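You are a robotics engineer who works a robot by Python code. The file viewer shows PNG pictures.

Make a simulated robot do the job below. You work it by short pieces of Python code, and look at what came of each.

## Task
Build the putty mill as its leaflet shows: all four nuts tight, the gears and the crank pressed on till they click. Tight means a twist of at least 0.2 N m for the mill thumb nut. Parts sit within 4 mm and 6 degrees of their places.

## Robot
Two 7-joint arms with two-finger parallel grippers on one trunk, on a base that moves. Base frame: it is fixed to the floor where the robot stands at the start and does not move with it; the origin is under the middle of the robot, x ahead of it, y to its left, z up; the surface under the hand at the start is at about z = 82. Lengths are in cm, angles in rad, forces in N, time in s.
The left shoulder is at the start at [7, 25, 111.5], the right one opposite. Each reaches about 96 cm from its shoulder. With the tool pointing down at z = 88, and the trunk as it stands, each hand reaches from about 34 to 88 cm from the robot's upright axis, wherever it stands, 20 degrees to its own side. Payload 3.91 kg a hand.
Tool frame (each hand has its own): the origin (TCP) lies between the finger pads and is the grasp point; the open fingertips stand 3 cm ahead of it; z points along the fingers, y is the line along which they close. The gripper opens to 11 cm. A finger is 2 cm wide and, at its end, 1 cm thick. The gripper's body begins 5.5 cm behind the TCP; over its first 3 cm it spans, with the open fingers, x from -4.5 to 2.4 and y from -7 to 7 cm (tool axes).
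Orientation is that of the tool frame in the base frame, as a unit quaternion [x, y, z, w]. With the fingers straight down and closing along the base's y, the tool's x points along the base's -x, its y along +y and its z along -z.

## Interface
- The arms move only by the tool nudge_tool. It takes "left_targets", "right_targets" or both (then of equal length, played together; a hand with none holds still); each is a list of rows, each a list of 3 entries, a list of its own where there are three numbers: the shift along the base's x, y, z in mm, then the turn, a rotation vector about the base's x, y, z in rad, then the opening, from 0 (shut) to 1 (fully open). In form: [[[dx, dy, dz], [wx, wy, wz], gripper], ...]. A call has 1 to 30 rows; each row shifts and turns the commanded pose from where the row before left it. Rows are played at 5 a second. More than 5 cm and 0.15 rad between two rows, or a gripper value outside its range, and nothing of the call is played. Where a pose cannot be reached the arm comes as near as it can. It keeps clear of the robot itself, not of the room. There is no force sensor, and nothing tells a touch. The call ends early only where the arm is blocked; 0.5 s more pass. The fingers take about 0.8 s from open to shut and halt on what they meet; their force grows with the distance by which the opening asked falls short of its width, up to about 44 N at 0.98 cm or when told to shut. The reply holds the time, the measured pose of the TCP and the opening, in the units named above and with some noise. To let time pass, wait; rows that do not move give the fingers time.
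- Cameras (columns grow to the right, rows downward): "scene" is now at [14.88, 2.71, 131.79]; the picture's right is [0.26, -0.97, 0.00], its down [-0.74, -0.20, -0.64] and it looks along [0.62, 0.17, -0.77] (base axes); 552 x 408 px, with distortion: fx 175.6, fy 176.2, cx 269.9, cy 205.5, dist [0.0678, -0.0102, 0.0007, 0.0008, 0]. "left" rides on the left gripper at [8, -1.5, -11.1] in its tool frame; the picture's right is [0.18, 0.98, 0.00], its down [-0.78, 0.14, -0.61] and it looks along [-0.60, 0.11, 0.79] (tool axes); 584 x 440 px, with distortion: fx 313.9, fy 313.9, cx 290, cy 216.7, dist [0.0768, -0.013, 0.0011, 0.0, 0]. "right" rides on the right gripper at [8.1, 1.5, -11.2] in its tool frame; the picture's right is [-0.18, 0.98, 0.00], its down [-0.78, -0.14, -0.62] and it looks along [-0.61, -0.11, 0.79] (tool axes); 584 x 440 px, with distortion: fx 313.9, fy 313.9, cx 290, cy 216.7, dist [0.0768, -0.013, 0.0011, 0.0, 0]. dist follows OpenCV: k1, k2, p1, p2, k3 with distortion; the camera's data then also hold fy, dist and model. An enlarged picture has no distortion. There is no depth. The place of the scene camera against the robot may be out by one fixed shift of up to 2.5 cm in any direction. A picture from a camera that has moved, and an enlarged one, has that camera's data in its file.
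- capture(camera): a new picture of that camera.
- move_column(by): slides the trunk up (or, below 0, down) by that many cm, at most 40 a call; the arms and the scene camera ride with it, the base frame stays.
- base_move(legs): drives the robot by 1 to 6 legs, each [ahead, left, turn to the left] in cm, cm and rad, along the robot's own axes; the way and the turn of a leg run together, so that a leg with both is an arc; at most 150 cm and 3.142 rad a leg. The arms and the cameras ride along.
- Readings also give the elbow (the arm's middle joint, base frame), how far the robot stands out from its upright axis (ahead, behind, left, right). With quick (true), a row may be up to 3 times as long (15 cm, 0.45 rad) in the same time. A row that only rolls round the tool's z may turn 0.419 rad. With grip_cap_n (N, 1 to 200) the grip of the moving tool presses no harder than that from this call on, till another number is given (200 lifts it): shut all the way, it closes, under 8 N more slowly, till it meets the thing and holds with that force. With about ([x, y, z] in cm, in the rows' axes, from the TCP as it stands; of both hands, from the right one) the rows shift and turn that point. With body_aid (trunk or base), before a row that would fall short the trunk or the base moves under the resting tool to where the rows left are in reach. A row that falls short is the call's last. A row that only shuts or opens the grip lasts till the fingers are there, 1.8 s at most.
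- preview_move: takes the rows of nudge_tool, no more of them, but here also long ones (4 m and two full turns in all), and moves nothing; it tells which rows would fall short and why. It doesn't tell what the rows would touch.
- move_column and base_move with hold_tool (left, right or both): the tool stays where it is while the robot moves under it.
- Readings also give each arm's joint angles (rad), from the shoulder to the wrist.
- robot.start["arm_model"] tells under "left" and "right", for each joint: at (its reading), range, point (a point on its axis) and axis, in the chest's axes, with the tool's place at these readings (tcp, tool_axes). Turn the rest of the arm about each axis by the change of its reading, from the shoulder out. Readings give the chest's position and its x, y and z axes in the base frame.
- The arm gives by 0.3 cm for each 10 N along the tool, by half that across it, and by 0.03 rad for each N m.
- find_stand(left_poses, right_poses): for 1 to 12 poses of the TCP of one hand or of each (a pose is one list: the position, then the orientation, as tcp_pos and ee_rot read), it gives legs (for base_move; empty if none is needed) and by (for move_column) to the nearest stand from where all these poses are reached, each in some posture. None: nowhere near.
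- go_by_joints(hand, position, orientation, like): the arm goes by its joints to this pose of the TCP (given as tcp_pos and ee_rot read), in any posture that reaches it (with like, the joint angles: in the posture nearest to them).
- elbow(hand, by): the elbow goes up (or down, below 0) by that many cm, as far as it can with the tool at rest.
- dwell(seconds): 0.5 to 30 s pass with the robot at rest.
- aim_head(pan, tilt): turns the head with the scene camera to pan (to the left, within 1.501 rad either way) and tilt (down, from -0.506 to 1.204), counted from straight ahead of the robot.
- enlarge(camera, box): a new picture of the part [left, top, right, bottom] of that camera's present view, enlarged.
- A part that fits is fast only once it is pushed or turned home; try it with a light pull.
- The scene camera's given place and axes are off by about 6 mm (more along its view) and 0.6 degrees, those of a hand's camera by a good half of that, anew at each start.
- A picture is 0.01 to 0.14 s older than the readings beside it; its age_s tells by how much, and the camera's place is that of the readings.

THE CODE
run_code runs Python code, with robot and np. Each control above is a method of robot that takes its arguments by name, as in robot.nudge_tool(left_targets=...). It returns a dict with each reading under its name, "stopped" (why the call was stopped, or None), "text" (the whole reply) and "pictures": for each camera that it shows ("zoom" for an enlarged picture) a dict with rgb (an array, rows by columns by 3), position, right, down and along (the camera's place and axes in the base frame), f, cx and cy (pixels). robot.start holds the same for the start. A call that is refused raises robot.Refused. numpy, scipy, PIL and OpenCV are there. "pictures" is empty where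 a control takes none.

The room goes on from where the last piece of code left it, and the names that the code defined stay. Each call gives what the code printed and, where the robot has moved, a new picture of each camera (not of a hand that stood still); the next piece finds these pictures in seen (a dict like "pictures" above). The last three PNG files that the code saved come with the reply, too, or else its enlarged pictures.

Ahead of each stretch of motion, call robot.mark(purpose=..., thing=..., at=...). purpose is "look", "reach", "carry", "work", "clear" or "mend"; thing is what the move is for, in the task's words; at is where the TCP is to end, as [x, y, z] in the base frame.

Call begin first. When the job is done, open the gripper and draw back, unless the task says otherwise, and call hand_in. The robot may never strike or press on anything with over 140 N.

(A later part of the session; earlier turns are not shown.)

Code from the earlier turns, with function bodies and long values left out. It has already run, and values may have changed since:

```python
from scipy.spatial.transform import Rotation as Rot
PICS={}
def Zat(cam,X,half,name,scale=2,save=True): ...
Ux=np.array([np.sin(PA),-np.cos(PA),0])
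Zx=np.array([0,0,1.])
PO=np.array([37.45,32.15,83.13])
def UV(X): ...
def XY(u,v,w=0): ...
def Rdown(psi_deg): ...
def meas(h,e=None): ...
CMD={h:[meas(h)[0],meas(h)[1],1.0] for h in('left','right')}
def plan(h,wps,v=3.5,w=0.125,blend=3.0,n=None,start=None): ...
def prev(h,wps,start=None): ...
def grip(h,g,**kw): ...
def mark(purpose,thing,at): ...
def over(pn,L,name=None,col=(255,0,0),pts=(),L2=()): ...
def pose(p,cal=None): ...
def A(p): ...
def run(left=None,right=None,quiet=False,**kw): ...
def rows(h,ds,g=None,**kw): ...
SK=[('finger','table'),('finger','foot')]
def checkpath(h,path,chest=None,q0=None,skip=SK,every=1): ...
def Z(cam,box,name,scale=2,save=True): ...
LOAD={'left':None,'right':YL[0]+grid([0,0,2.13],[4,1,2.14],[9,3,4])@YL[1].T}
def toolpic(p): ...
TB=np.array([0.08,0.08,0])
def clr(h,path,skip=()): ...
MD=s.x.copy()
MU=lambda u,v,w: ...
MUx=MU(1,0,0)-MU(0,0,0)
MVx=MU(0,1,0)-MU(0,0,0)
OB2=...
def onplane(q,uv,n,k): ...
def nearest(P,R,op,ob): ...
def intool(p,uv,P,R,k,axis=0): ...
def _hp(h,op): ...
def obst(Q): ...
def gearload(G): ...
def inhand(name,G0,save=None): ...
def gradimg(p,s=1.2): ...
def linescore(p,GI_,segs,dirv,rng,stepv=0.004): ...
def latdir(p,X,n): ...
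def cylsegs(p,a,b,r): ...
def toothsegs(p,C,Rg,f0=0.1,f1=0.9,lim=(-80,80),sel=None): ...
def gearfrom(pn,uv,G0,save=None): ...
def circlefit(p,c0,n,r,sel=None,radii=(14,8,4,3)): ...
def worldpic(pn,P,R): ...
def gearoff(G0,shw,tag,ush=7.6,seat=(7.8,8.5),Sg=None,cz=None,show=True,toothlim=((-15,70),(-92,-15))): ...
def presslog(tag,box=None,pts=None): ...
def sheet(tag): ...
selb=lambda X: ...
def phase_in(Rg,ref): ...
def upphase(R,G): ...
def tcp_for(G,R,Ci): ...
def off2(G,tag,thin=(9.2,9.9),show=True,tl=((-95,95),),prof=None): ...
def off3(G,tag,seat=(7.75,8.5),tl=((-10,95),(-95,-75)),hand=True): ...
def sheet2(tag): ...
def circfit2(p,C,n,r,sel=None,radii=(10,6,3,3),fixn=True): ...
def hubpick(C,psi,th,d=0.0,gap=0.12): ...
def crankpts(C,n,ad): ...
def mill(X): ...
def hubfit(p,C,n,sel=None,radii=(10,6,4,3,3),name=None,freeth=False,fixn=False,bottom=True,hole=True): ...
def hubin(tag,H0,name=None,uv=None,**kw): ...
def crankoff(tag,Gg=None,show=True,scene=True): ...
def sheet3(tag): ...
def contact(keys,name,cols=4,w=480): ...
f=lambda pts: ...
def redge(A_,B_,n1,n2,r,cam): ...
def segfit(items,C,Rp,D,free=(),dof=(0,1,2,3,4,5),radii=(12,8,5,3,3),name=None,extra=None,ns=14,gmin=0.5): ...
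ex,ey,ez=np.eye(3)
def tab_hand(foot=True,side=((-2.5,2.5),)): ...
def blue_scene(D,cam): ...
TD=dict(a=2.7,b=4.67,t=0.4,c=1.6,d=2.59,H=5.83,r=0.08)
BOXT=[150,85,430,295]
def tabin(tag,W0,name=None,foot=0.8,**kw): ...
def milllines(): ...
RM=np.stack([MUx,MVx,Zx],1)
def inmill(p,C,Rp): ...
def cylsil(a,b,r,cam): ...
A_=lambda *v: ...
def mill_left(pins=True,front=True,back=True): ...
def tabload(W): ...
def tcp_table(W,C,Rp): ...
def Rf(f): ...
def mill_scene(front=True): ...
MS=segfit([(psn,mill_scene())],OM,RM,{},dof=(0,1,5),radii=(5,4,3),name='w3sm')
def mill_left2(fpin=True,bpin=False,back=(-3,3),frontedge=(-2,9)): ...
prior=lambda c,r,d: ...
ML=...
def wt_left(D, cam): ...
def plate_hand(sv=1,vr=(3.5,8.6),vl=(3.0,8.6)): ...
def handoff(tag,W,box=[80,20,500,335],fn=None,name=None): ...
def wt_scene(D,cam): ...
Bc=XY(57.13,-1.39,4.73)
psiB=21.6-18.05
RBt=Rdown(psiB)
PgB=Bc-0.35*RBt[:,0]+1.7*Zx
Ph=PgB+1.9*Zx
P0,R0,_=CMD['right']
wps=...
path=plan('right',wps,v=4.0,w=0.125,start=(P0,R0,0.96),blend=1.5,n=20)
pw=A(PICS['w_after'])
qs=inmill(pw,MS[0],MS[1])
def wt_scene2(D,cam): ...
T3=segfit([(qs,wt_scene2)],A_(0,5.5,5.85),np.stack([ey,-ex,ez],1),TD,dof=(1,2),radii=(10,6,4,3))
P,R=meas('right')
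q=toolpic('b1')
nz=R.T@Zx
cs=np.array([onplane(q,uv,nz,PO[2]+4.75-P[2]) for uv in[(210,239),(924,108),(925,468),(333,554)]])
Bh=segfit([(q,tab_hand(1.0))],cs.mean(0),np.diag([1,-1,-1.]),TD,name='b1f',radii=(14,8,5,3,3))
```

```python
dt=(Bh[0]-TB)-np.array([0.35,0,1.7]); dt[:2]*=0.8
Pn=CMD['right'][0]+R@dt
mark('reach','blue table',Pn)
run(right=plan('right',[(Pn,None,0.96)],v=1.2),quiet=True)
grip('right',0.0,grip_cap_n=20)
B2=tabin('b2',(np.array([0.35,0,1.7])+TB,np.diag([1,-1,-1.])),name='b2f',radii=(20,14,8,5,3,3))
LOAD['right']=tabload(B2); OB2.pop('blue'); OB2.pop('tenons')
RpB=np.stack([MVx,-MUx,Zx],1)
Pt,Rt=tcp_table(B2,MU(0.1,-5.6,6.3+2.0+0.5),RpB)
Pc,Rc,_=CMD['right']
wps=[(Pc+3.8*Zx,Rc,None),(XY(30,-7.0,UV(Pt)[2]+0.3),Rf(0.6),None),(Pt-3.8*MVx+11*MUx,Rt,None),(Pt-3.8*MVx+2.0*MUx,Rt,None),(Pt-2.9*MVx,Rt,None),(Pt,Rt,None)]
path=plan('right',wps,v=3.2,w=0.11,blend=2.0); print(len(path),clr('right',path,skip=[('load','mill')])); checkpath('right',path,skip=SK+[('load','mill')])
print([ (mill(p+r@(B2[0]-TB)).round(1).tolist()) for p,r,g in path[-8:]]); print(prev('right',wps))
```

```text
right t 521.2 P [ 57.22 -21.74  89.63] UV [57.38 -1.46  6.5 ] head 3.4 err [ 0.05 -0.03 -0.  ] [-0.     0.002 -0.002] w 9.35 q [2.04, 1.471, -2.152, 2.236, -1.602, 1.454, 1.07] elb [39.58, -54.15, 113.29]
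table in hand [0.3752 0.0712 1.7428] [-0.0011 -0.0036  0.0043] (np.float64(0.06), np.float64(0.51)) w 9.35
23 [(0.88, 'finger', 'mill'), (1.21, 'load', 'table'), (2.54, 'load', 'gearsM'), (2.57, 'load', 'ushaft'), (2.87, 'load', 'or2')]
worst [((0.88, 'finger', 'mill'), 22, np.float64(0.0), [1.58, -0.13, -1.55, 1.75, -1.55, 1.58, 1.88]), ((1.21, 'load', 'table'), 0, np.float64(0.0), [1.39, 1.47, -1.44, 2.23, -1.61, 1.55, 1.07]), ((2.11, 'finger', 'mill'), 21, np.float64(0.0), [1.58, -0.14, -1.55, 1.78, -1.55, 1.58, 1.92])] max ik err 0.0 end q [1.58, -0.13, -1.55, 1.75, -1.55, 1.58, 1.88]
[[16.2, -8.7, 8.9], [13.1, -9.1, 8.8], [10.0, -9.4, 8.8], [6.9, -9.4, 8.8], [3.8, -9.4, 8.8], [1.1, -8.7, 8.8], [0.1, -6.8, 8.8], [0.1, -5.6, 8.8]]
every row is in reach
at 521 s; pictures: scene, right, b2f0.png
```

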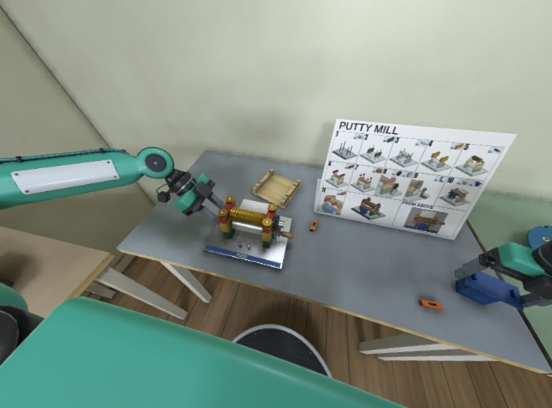

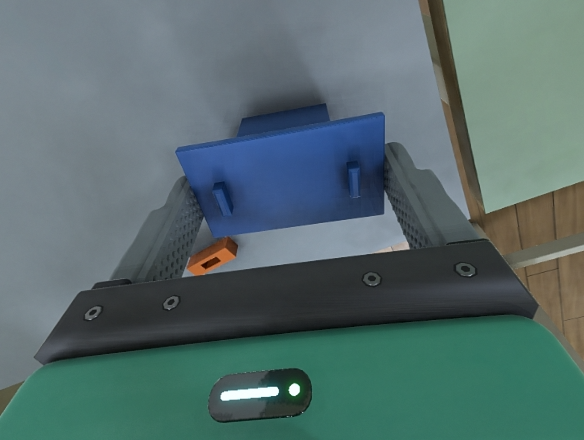

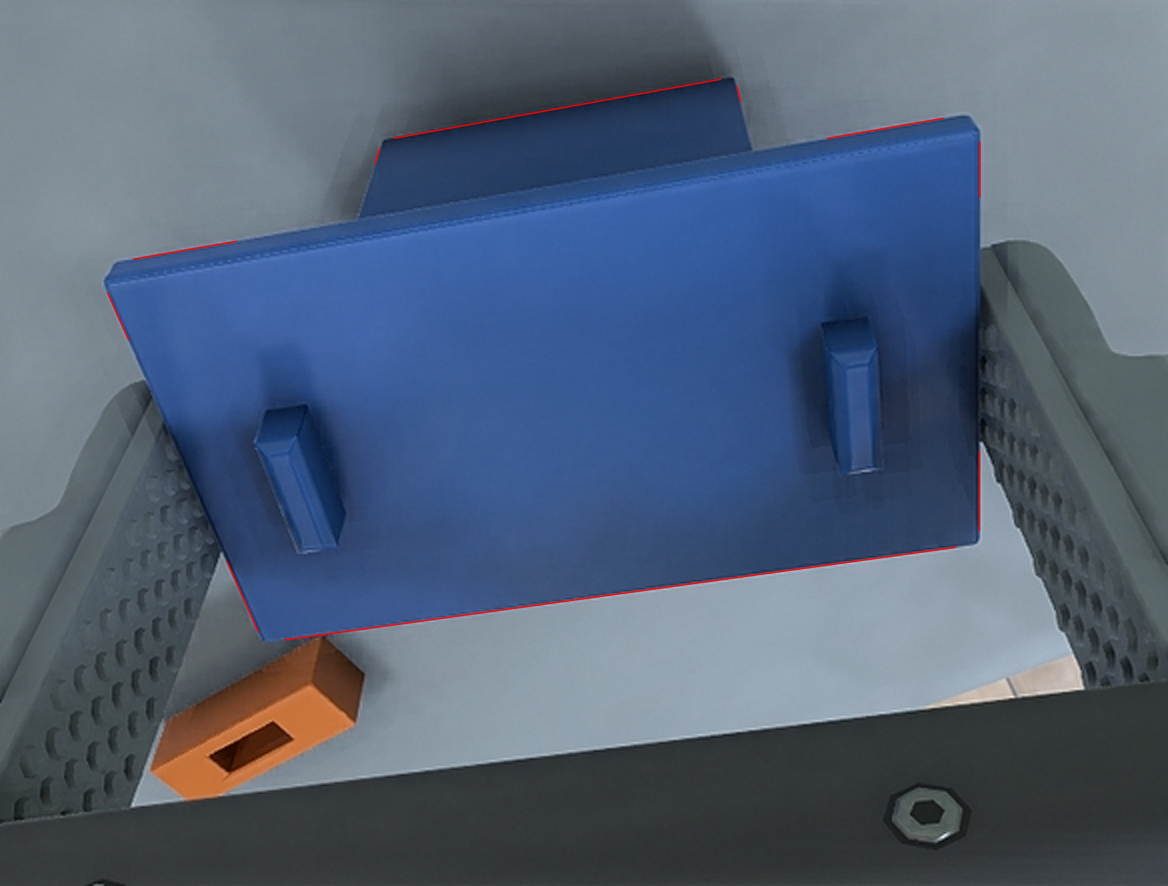

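```python
wps=[(Pc+3.8*Zx,Rc,None),(XY(30,-7.0,UV(Pt)[2]+0.3),Rf(0.6),None),(Pt-4.0*MVx+11*MUx,Rt,None),(Pt-4.2*MVx+1.6*MUx,Rt,None),(Pt-3.4*MVx,Rt,None),(Pt,Rt,None)]
path=plan('right',wps,v=3.0,w=0.11,blend=1.5,n=26); print([ (mill(p+r@(B2[0]-TB)).round(1).tolist()) for p,r,g in path[-5:]])
mark('carry','blue table',Pt)
run(right=path)
B3=tabin('b3',B2,radii=(10,6,4,3),foot=0)
Z('left',[150,100,300,213],'b3l'); Zat('scene',MU(0,-5,4),10,'b3s')
```

```text
[[5.3, -9.7, 8.8], [2.5, -9.7, 8.8], [0.4, -8.7, 8.8], [0.1, -6.7, 8.8], [0.1, -5.6, 8.8]]
right t 527.6 P [31.3  31.28 93.74] UV [-1.46 -6.04 10.61] head 21.6 err [-0.07  0.14  0.07] [-0.002 -0.002 -0.003] w 9.35 q [1.881, -0.152, -1.766, 1.775, -1.307, 1.278, 1.861] elb [51.69, 1.57, 123.35]
table in hand [0.3091 0.0126 1.9876] [-0.0256 -0.0524  0.0184] (np.float64(0.46), np.float64(1.4)) w 9.35
at 528 s; pictures: scene, right, b3l.png, b3s.png
```

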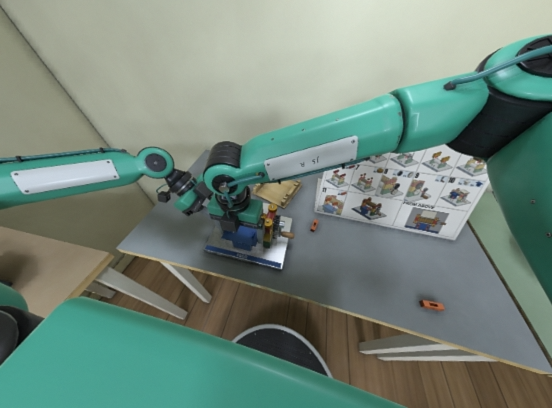

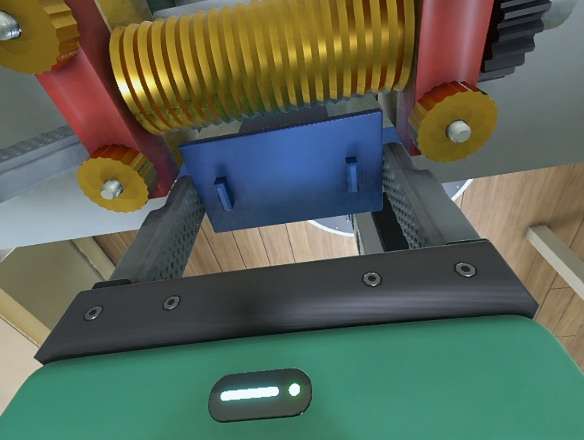

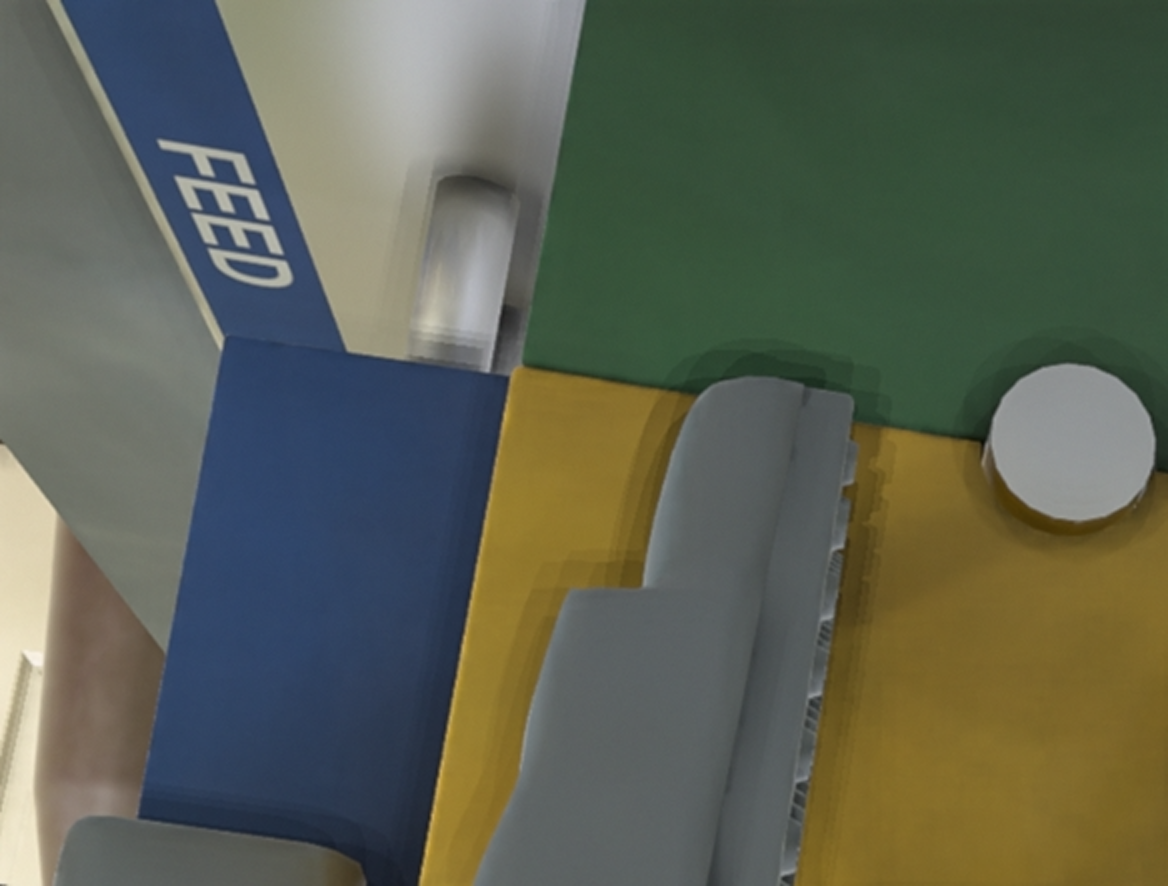

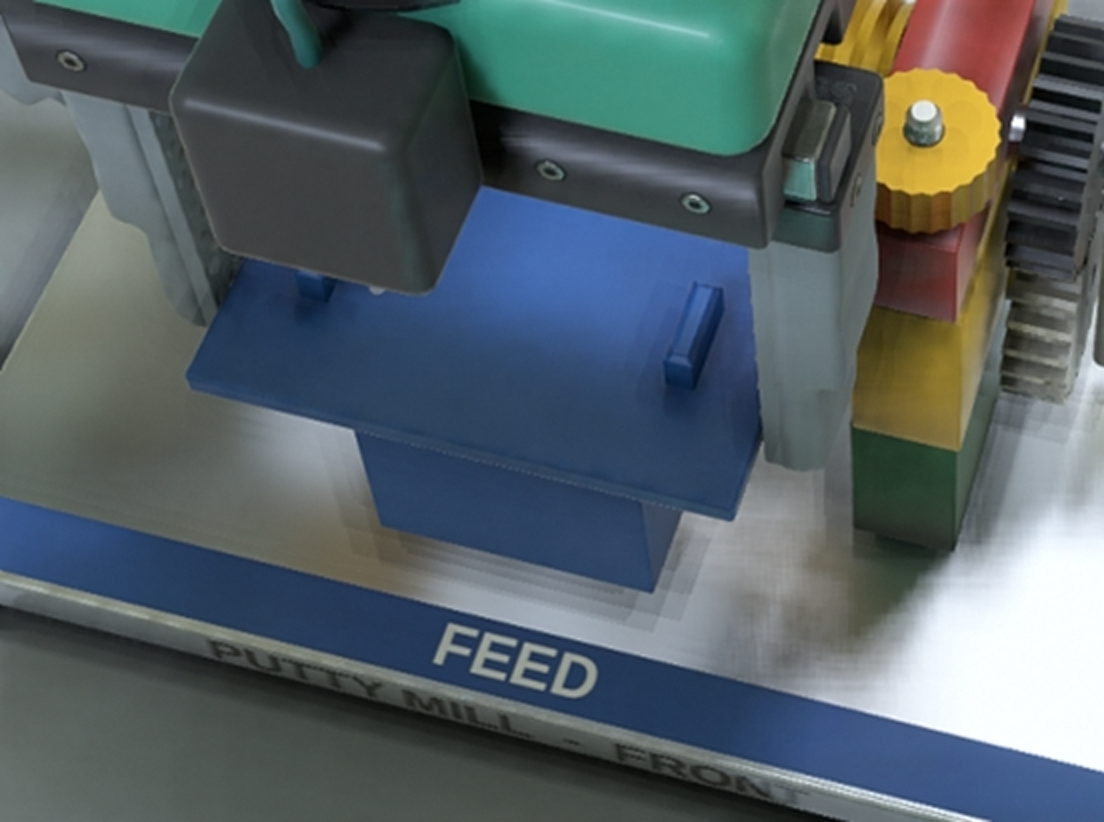

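```python
PICS['_t']=toolpic('b3'); fn=tab_hand(0.8); over('_t',[B2[0]+np.array([a,b])@B2[1].T for a,b in fn(TD,B2[1].T@(pose(PICS['_t'])[1]-B2[0]))],'b3c')
def bt_left(D,cam):   # part axes: x back, y = -U
    a,b,t,c,d,H,r=[D[k] for k in'abtcdHr']; return [redge((-c,d,-H+.2),(-c,d,-H+3.6),-ex,ey,r,cam),(A_(-c+.15,d,-H),A_(0.3,d,-H))]
def bt_scene(D,cam):
    a,b,t,c,d,H,r=[D[k] for k in'abtcdHr']
    return [(A_(-c,-d+.2,-H),A_(-c,d-.2,-H)),redge((-c,d,-H+.2),(-c,d,-H+2.4),-ex,ey,r,cam),(A_(-c+.2,-d,-H),A_(0,-d,-H)),redge((-a,2.3,-t),(-a,b-.3,-t),-ex,-ez,r,cam),redge((-a+.2,b,0),(-1.6,b,0),ey,ez,r,cam),redge((-a+.2,-b,-t),(-1.3,-b,-t),-ey,-ez,r,cam)]
def mill_scene2(D,cam):
    S=[redge((-12,-8.5,0),(-12,-4,0),-ex,ez,.1,cam),redge((10.5,9,0),(11.7,9,0),ey,ez,.1,cam),(A_(5.4,-4,3.85),A_(7,-4,3.85)),redge((5.2,-4,.8),(5.2,-4,3.5),-ex,-ey,.05,cam),(A_(5.5,-3.95,8.15),A_(7,-3.95,8.15))]
    for t in(-1,): S+=cylsil((6.2,2.6*t,11.55),(6.2,2.6*t,11.9),.3,cam)
    return S
def blueoff(tag,W,guess=None,show=True):
    P,R=meas('right'); Cw=mill(P+R@(W[0]-TB))-A_(0.1,-0.05,0.4) if guess is None else guess; Rw=RM.T@R@W[1]
    pl_=A(Z('left',[150,60,420,263],tag+'l',save=False)); M=segfit([(pl_,mill_left2(back=(-5,-3.5),frontedge=(-2,1),fpin=False))],ML[0],ML[1],ML[2],dof=(0,1,2),radii=(5,4,3)); ql=inmill(pl_,M[0],M[1])
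    ps_=A(Zat('scene',MU(0,0,5),14,tag+'s0',save=False)); M2=segfit([(ps_,mill_scene2)],MS[0],MS[1],{},dof=(0,1),radii=(4,3)); qs=inmill(A(Zat('scene',MU(0,-5,4),9,tag+'s',save=False)),M2[0],M2[1])
    print('mill left',mill(M[0]).round(2),M[3:],'scene',mill(M2[0]).round(2),M2[3:])
    T=segfit([(ql,bt_left),(qs,bt_scene)],Cw,Rw,TD,radii=(16,10,6,4,3),dof=(0,1,2))
    T=segfit([(ql,bt_left),(qs,bt_scene)],T[0],T[1],TD,radii=(6,4,3),name=tag+'t' if show else None,extra=lambda c,r,d:150*Rot.from_matrix(r@Rw.T).as_rotvec())
    print('top',T[0].round(3),'foot',(T[0]-5.83*T[1][:,2]).round(3),'rot',Rot.from_matrix(T[1]@np.stack([ey,-ex,ez],1).T).as_rotvec().round(4),'by hand',Rot.from_matrix(Rw@np.stack([ey,-ex,ez],1).T).as_rotvec().round(4),T[3:]); return T
TBl=blueoff('b4',B2)
```

```text
mill left [0.15 0.   0.27] (np.float64(0.45), np.float64(1.33)) scene [-0.    0.06  0.  ] (np.float64(0.46), np.float64(1.07))
top [-0.099 -5.524  8.07 ] foot [-0.124 -5.636  2.241] rot [-0.0193  0.0041 -0.0098] by hand [ 0.0012 -0.0027 -0.0034] (np.float64(0.5), np.float64(1.05))
at 528 s; pictures: b3c.png, b4t0.png, b4t1.png
```

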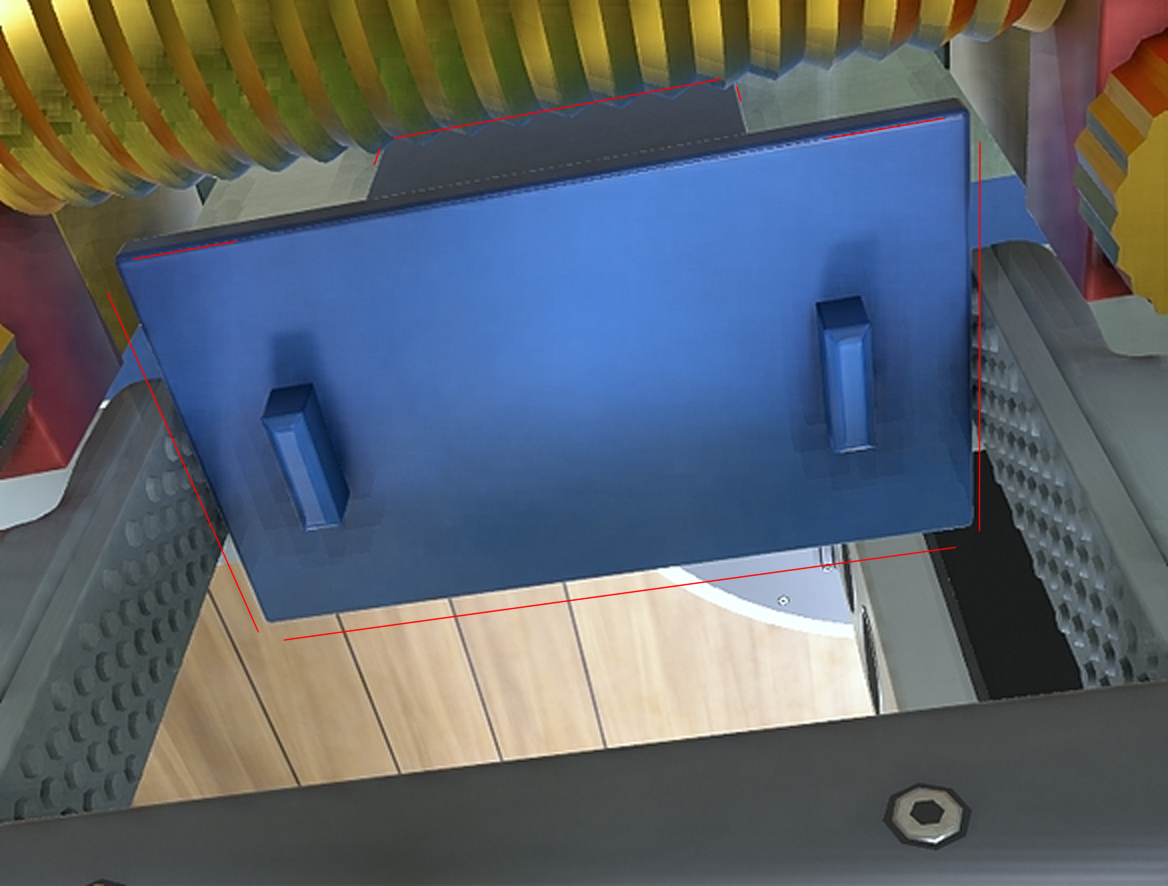

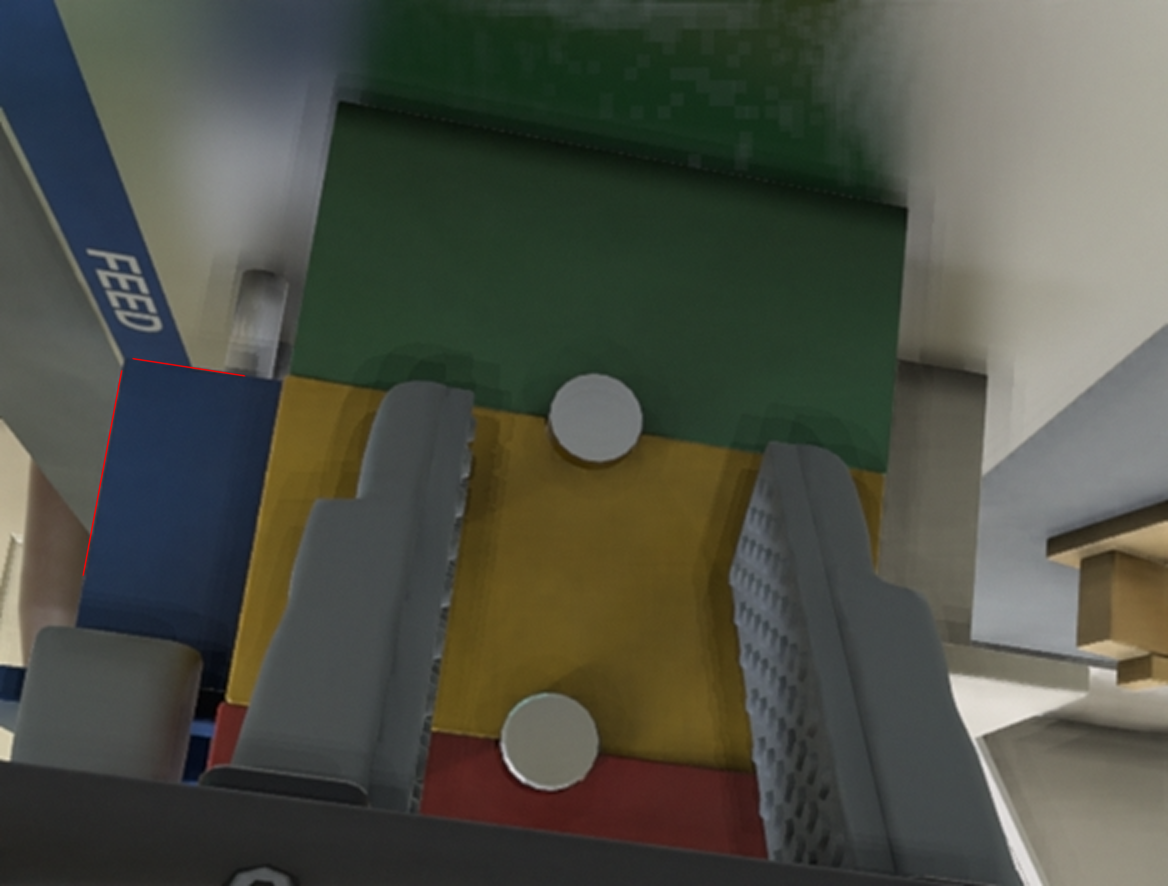

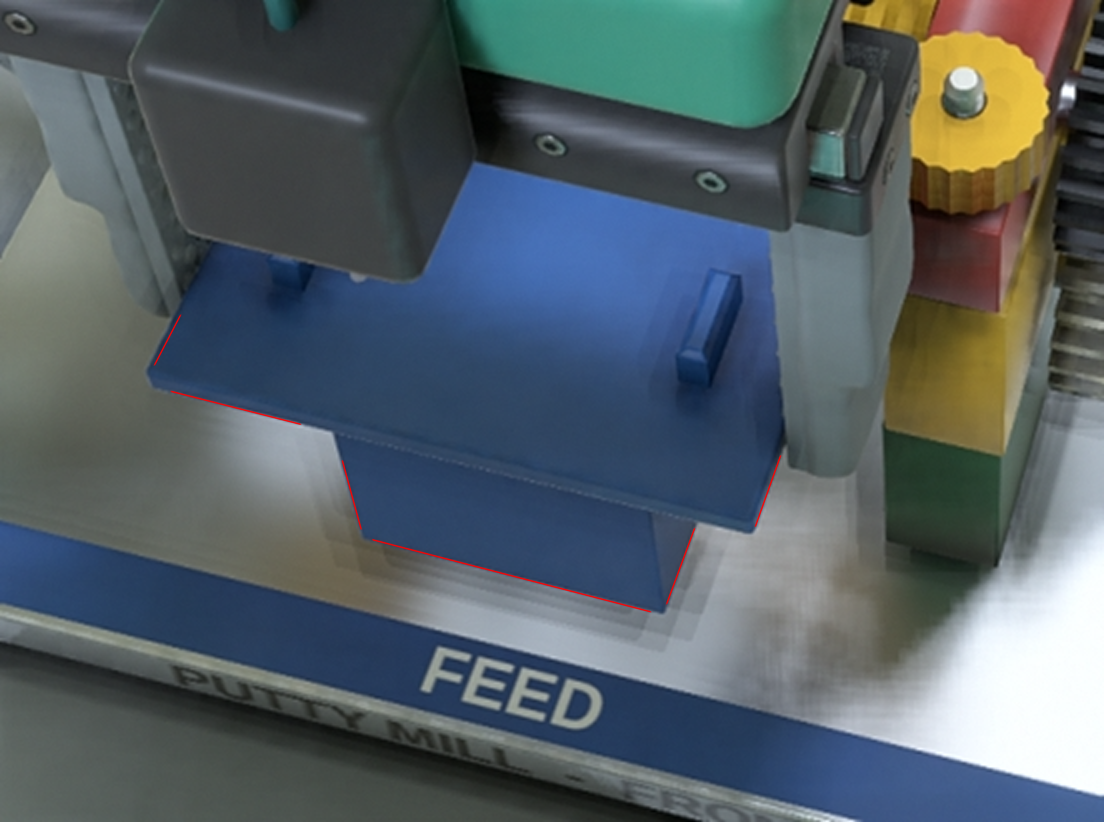

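```python
def tab_hand2(D,cam):
    a,b,t,c,d,H,r=[D[k] for k in'abtcdHr']; S=tab_hand(0,side=((1.0,2.5),(-2.5,-1.6)))(D,cam)
    for s in(-1,1): S.append(redge((c,s*d,-H+0.9),(c,s*d,-H+2.2),ex,s*ey,r,cam))
    return S
Z('right',BOXT,'b5',save=False); q=toolpic('b5')
B3=segfit([(q,tab_hand2)],B2[0]+[0,0,0.35],B2[1],TD,name='b5f',radii=(10,6,4,3,3)); print(B3[0],Rot.from_matrix(np.diag([1,-1,-1.])@B3[1]).as_rotvec().round(4),B3[3:])
TBl=blueoff('b6',B3,show=False)
```

```text
[0.3831 0.0848 2.1878] [0.0061 0.0257 0.001 ] (np.float64(0.48), np.float64(1.03))
mill left [0.15 0.   0.27] (np.float64(0.41), np.float64(1.35)) scene [-0.    0.06  0.  ] (np.float64(0.47), np.float64(1.03))
top [-0.099 -5.522  8.068] foot [-0.124 -5.637  2.24 ] rot [-0.0197  0.0042 -0.0094] by hand [-0.028   0.0047 -0.0067] (np.float64(0.55), np.float64(1.08))
at 528 s; pictures: b5f0.png
```

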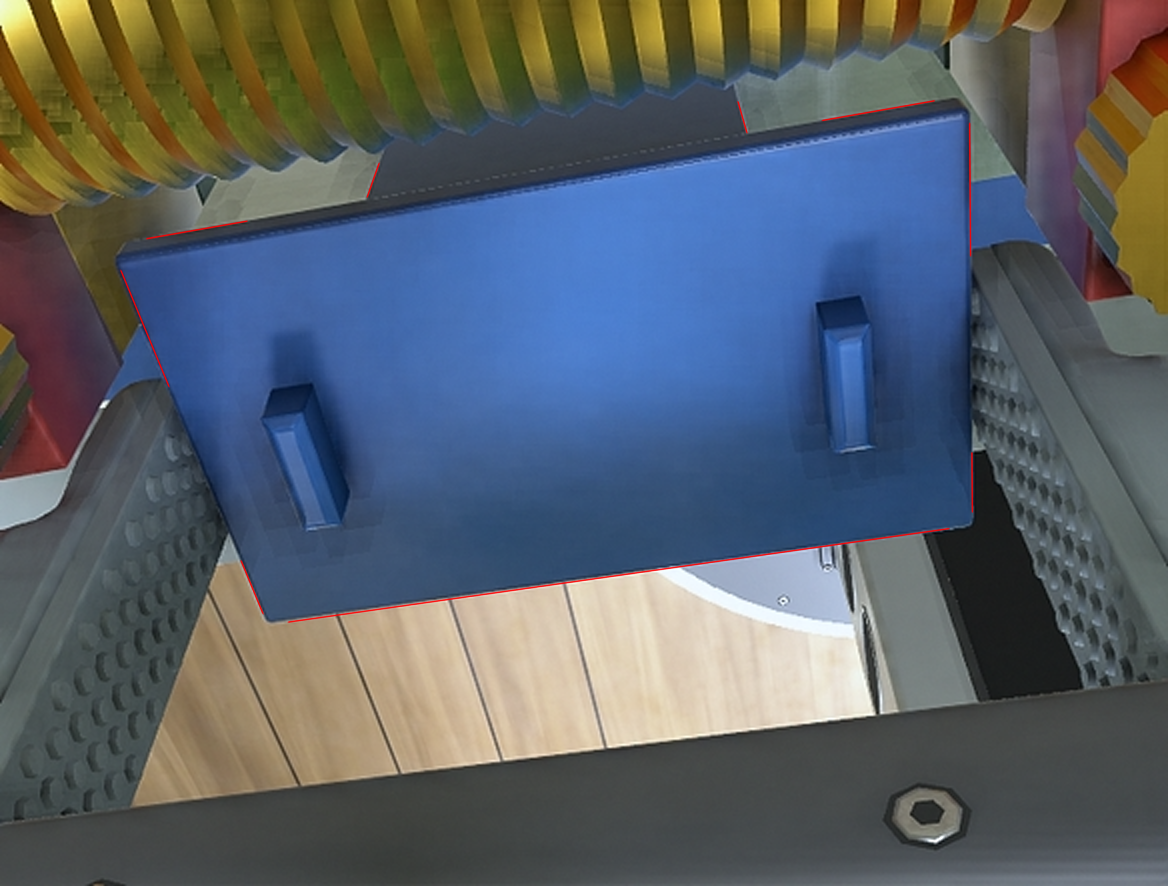

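```python
def fixpose(T,target,rot,frac=1.0,n=3,dz=0):
    """turn by -rot about the foot and shift the foot to the target (mill axes)"""
    P0,R0,g=CMD['right']; Pm,Rm=meas('right'); foot=Pm+Rm@(B3[0]-TB-5.83*B3[1][:,2]); dR=Rot.from_rotvec(-RM@np.array(rot)).as_matrix()
    f=T[0]-5.83*T[1][:,2]; d=RM@A_(target[0]-f[0],target[1]-f[1],dz)*frac
    return P0+(dR-np.eye(3))@(Pm-foot)+d,dR@R0
Pn,Rn=fixpose(TBl,(0,-5.5),(-0.021,0.004,-0.008),frac=0.9); print(mill(Pn)-mill(CMD['right'][0]))
mark('carry','blue table',Pn-2.3*Zx)
run(right=plan('right',[(Pn,Rn,None)],n=3))
Z('right',BOXT,'b7',save=False); B4=segfit([(toolpic('b7'),tab_hand2)],B3[0],B3[1],TD,radii=(8,5,3,3)); print(B4[0],Rot.from_matrix(np.diag([1,-1,-1.])@B4[1]).as_rotvec().round(4),B4[3:])
TB2=blueoff('b7',B4,guess=A_(0,-5.5,8.07))
```

```text
[ 0.081  -0.0448 -0.0046]
right t 528.8 P [31.26 31.   93.5 ] UV [-1.21 -6.18 10.37] head 22.0 err [-0.1  -0.05 -0.17] [-0.001  0.002 -0.003] w 9.35 q [1.89, -0.154, -1.773, 1.787, -1.323, 1.274, 1.869] elb [51.45, 1.61, 123.56]
[0.3831 0.0812 2.1883] [0.0052 0.0247 0.0009] (np.float64(0.44), np.float64(1.0))
mill left [0.15 0.   0.27] (np.float64(0.41), np.float64(1.32)) scene [-0.    0.06  0.  ] (np.float64(0.53), np.float64(1.02))
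top [ 0.093 -5.48   7.94 ] foot [ 0.086 -5.491  2.11 ] rot [-0.0018  0.0011  0.0004] by hand [-0.009   0.0021  0.0015] (np.float64(0.49), np.float64(1.01))
at 529 s; pictures: scene, b7t0.png, b7t1.png
```

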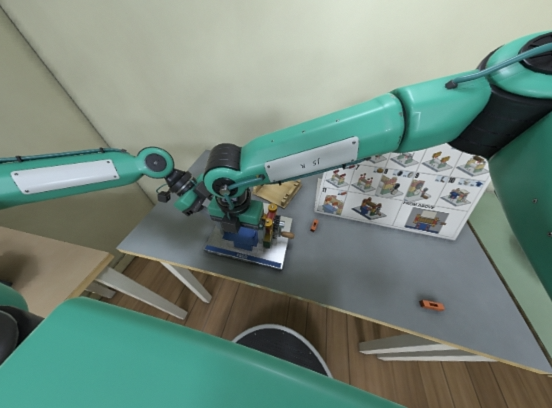

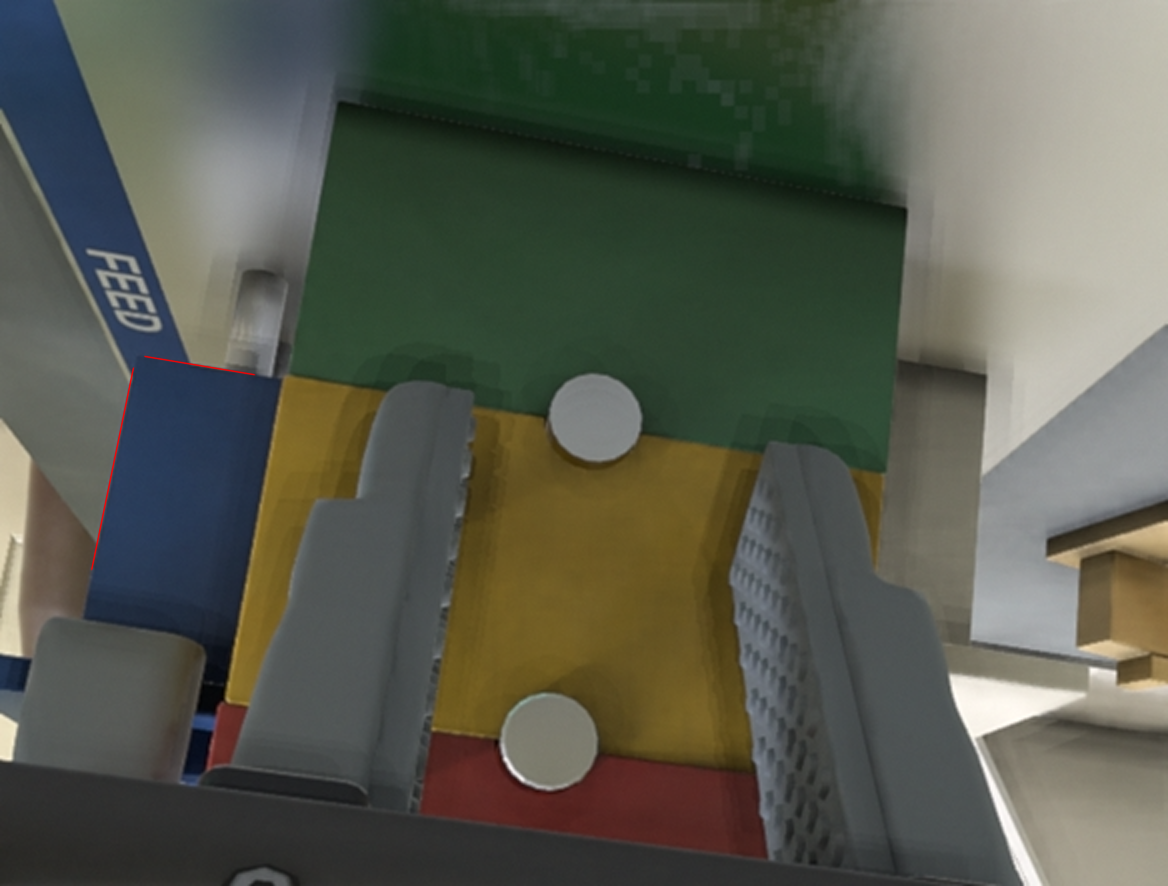

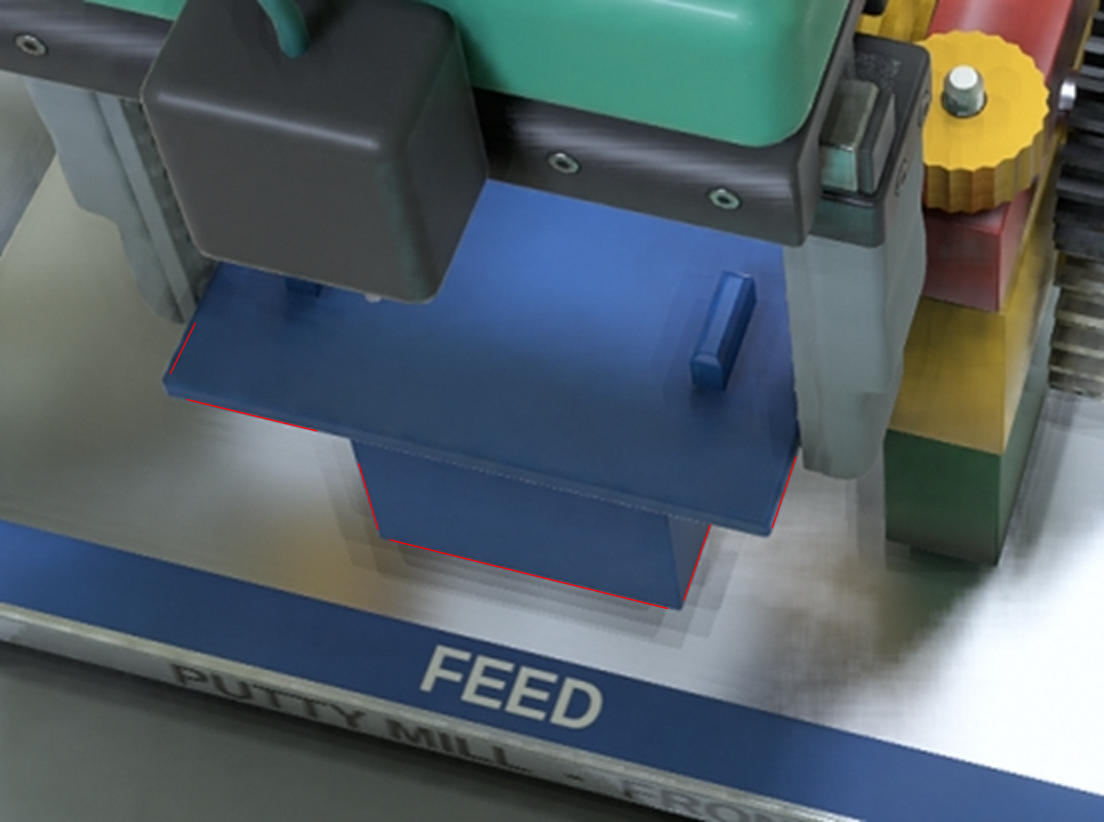

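```python
rows('right',[-0.05*MUx-0.06*Zx,-0.2*Zx,-0.3*Zx,-0.25*Zx])
TB3=blueoff('b8',B4,guess=A_(0,-5.5,7.2),show=False)
```

```text
right t 530.1 P [31.27 31.14 92.87] UV [-1.34 -6.12  9.74] head 22.0 err [-0.07  0.04  0.01] [-0.    -0.    -0.003] w 9.35 q [1.881, -0.161, -1.784, 1.785, -1.335, 1.265, 1.874] elb [51.38, 1.98, 122.97]
mill left [ 0.14 -0.03  0.22] (np.float64(0.48), np.float64(1.02)) scene [-0.    0.06  0.  ] (np.float64(0.37), np.float64(1.13))
top [-0.034 -5.576  7.207] foot [-0.036 -5.567  1.377] rot [ 0.0015  0.0003 -0.0025] by hand [-0.007   0.0018  0.0015] (np.float64(0.55), np.float64(1.43))
at 530 s; pictures: scene, right, 2066_zoom.png, 2068_zoom.png, 2070_zoom.png
```

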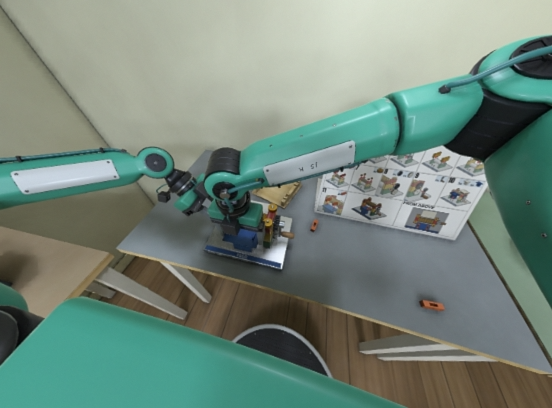

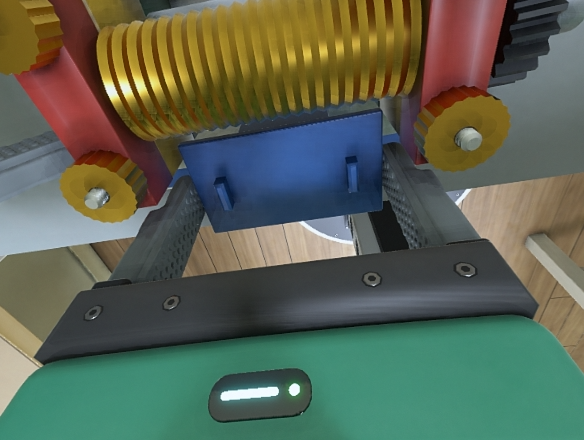

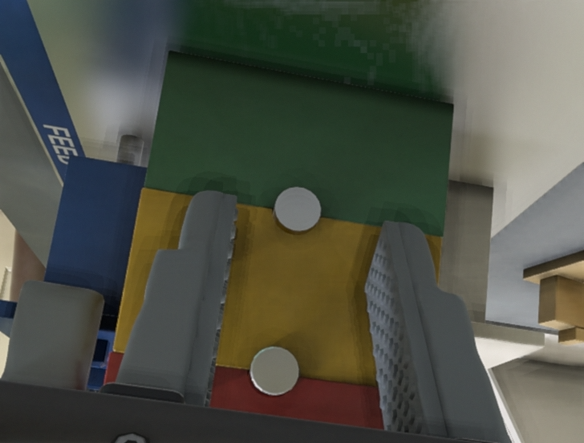

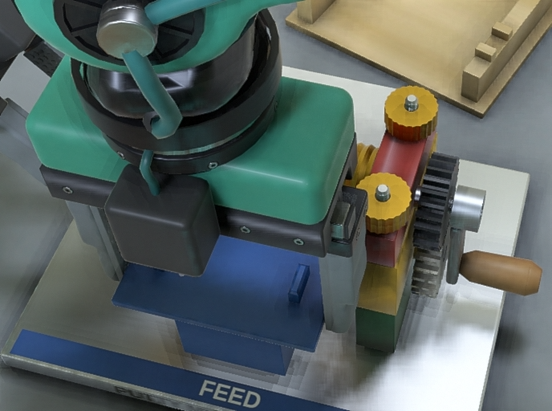

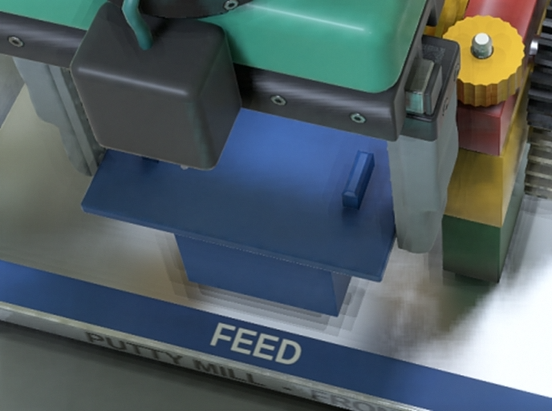

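```python
rows('right',[-0.2*Zx+0.02*MVx,-0.45*Zx,-0.45*Zx,-0.35*Zx,-0.22*Zx])
TB4=blueoff('b9',B4,guess=A_(0,-5.5,5.85))
```

```text
right t 531.4 P [31.4  31.04 91.39] UV [-1.2  -6.03  8.26] head 21.9 err [ 0.04 -0.07  0.2 ] [ 0.004 -0.002 -0.005] w 9.35 q [1.862, -0.164, -1.808, 1.789, -1.36, 1.243, 1.883] elb [51.4, 2.37, 122.04]
mill left [ 0.14 -0.03  0.22] (np.float64(0.44), np.float64(0.99)) scene [-0.    0.07  0.  ] (np.float64(0.61), np.float64(1.11))
top [ 0.025 -5.555  5.808] foot [ 0.036 -5.524 -0.022] rot [ 0.0052 -0.002  -0.008 ] by hand [-0.0043  0.0053 -0.0008] (np.float64(0.56), np.float64(1.39))
at 531 s; pictures: scene, right, b9t0.png, b9t1.png
```

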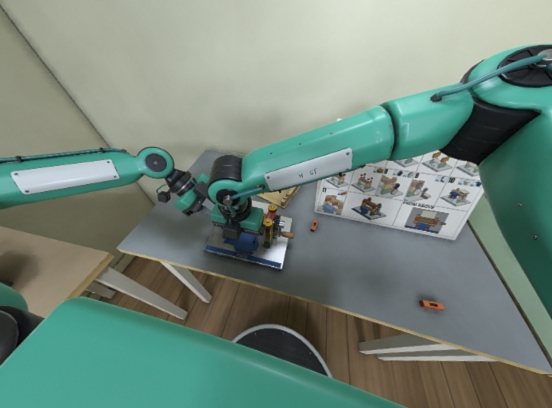

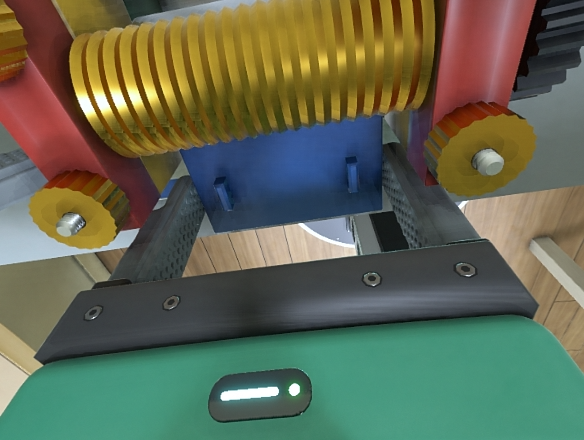

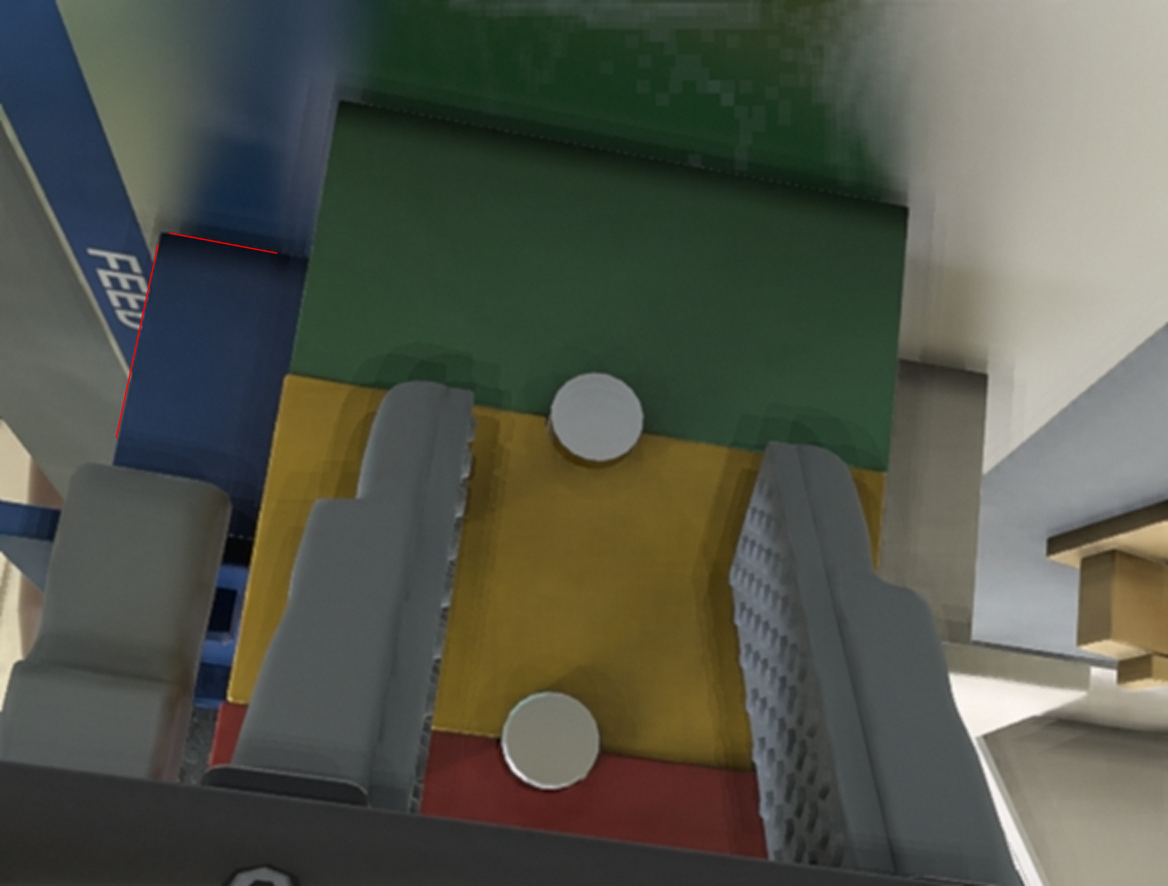

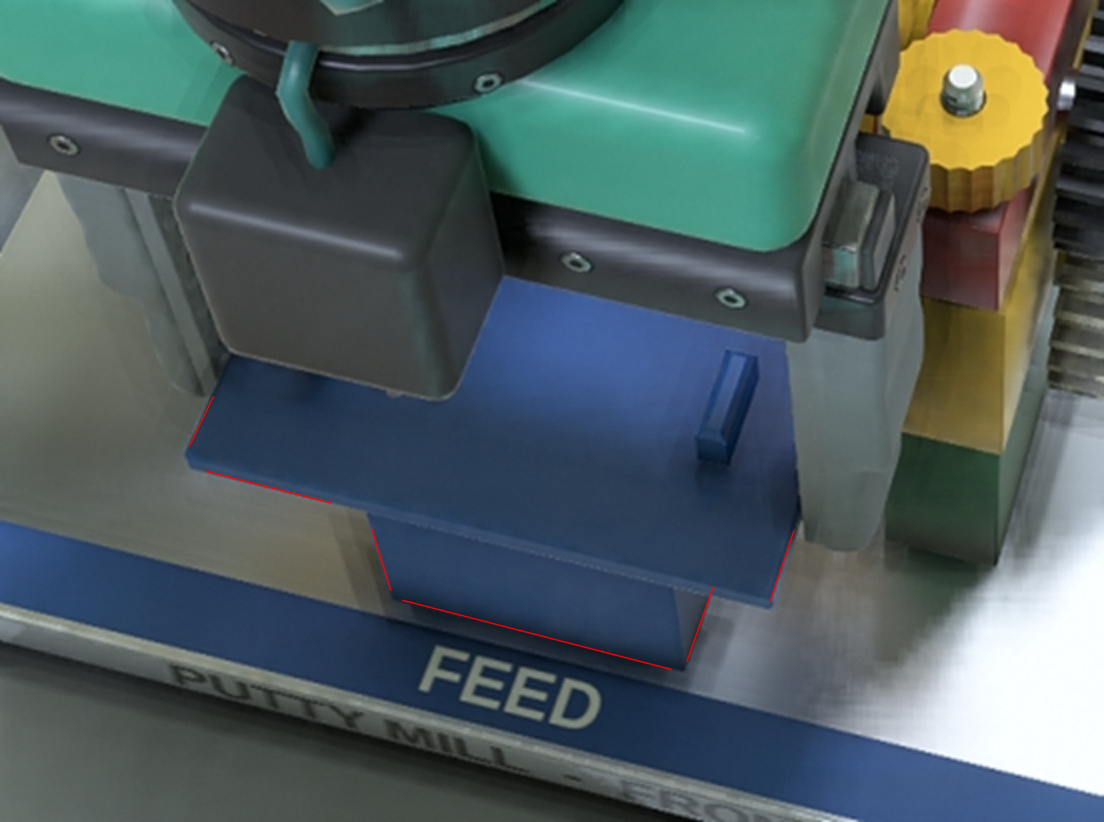

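```python
po1=A(Zat('scene',XY(18.2,8.2,-0.5),4,'o1')); po2=A(Zat('scene',XY(47.1,-7.45,-0.5),5,'o2'))
```

```text
at 531 s; pictures: o1.png, o2.png
```

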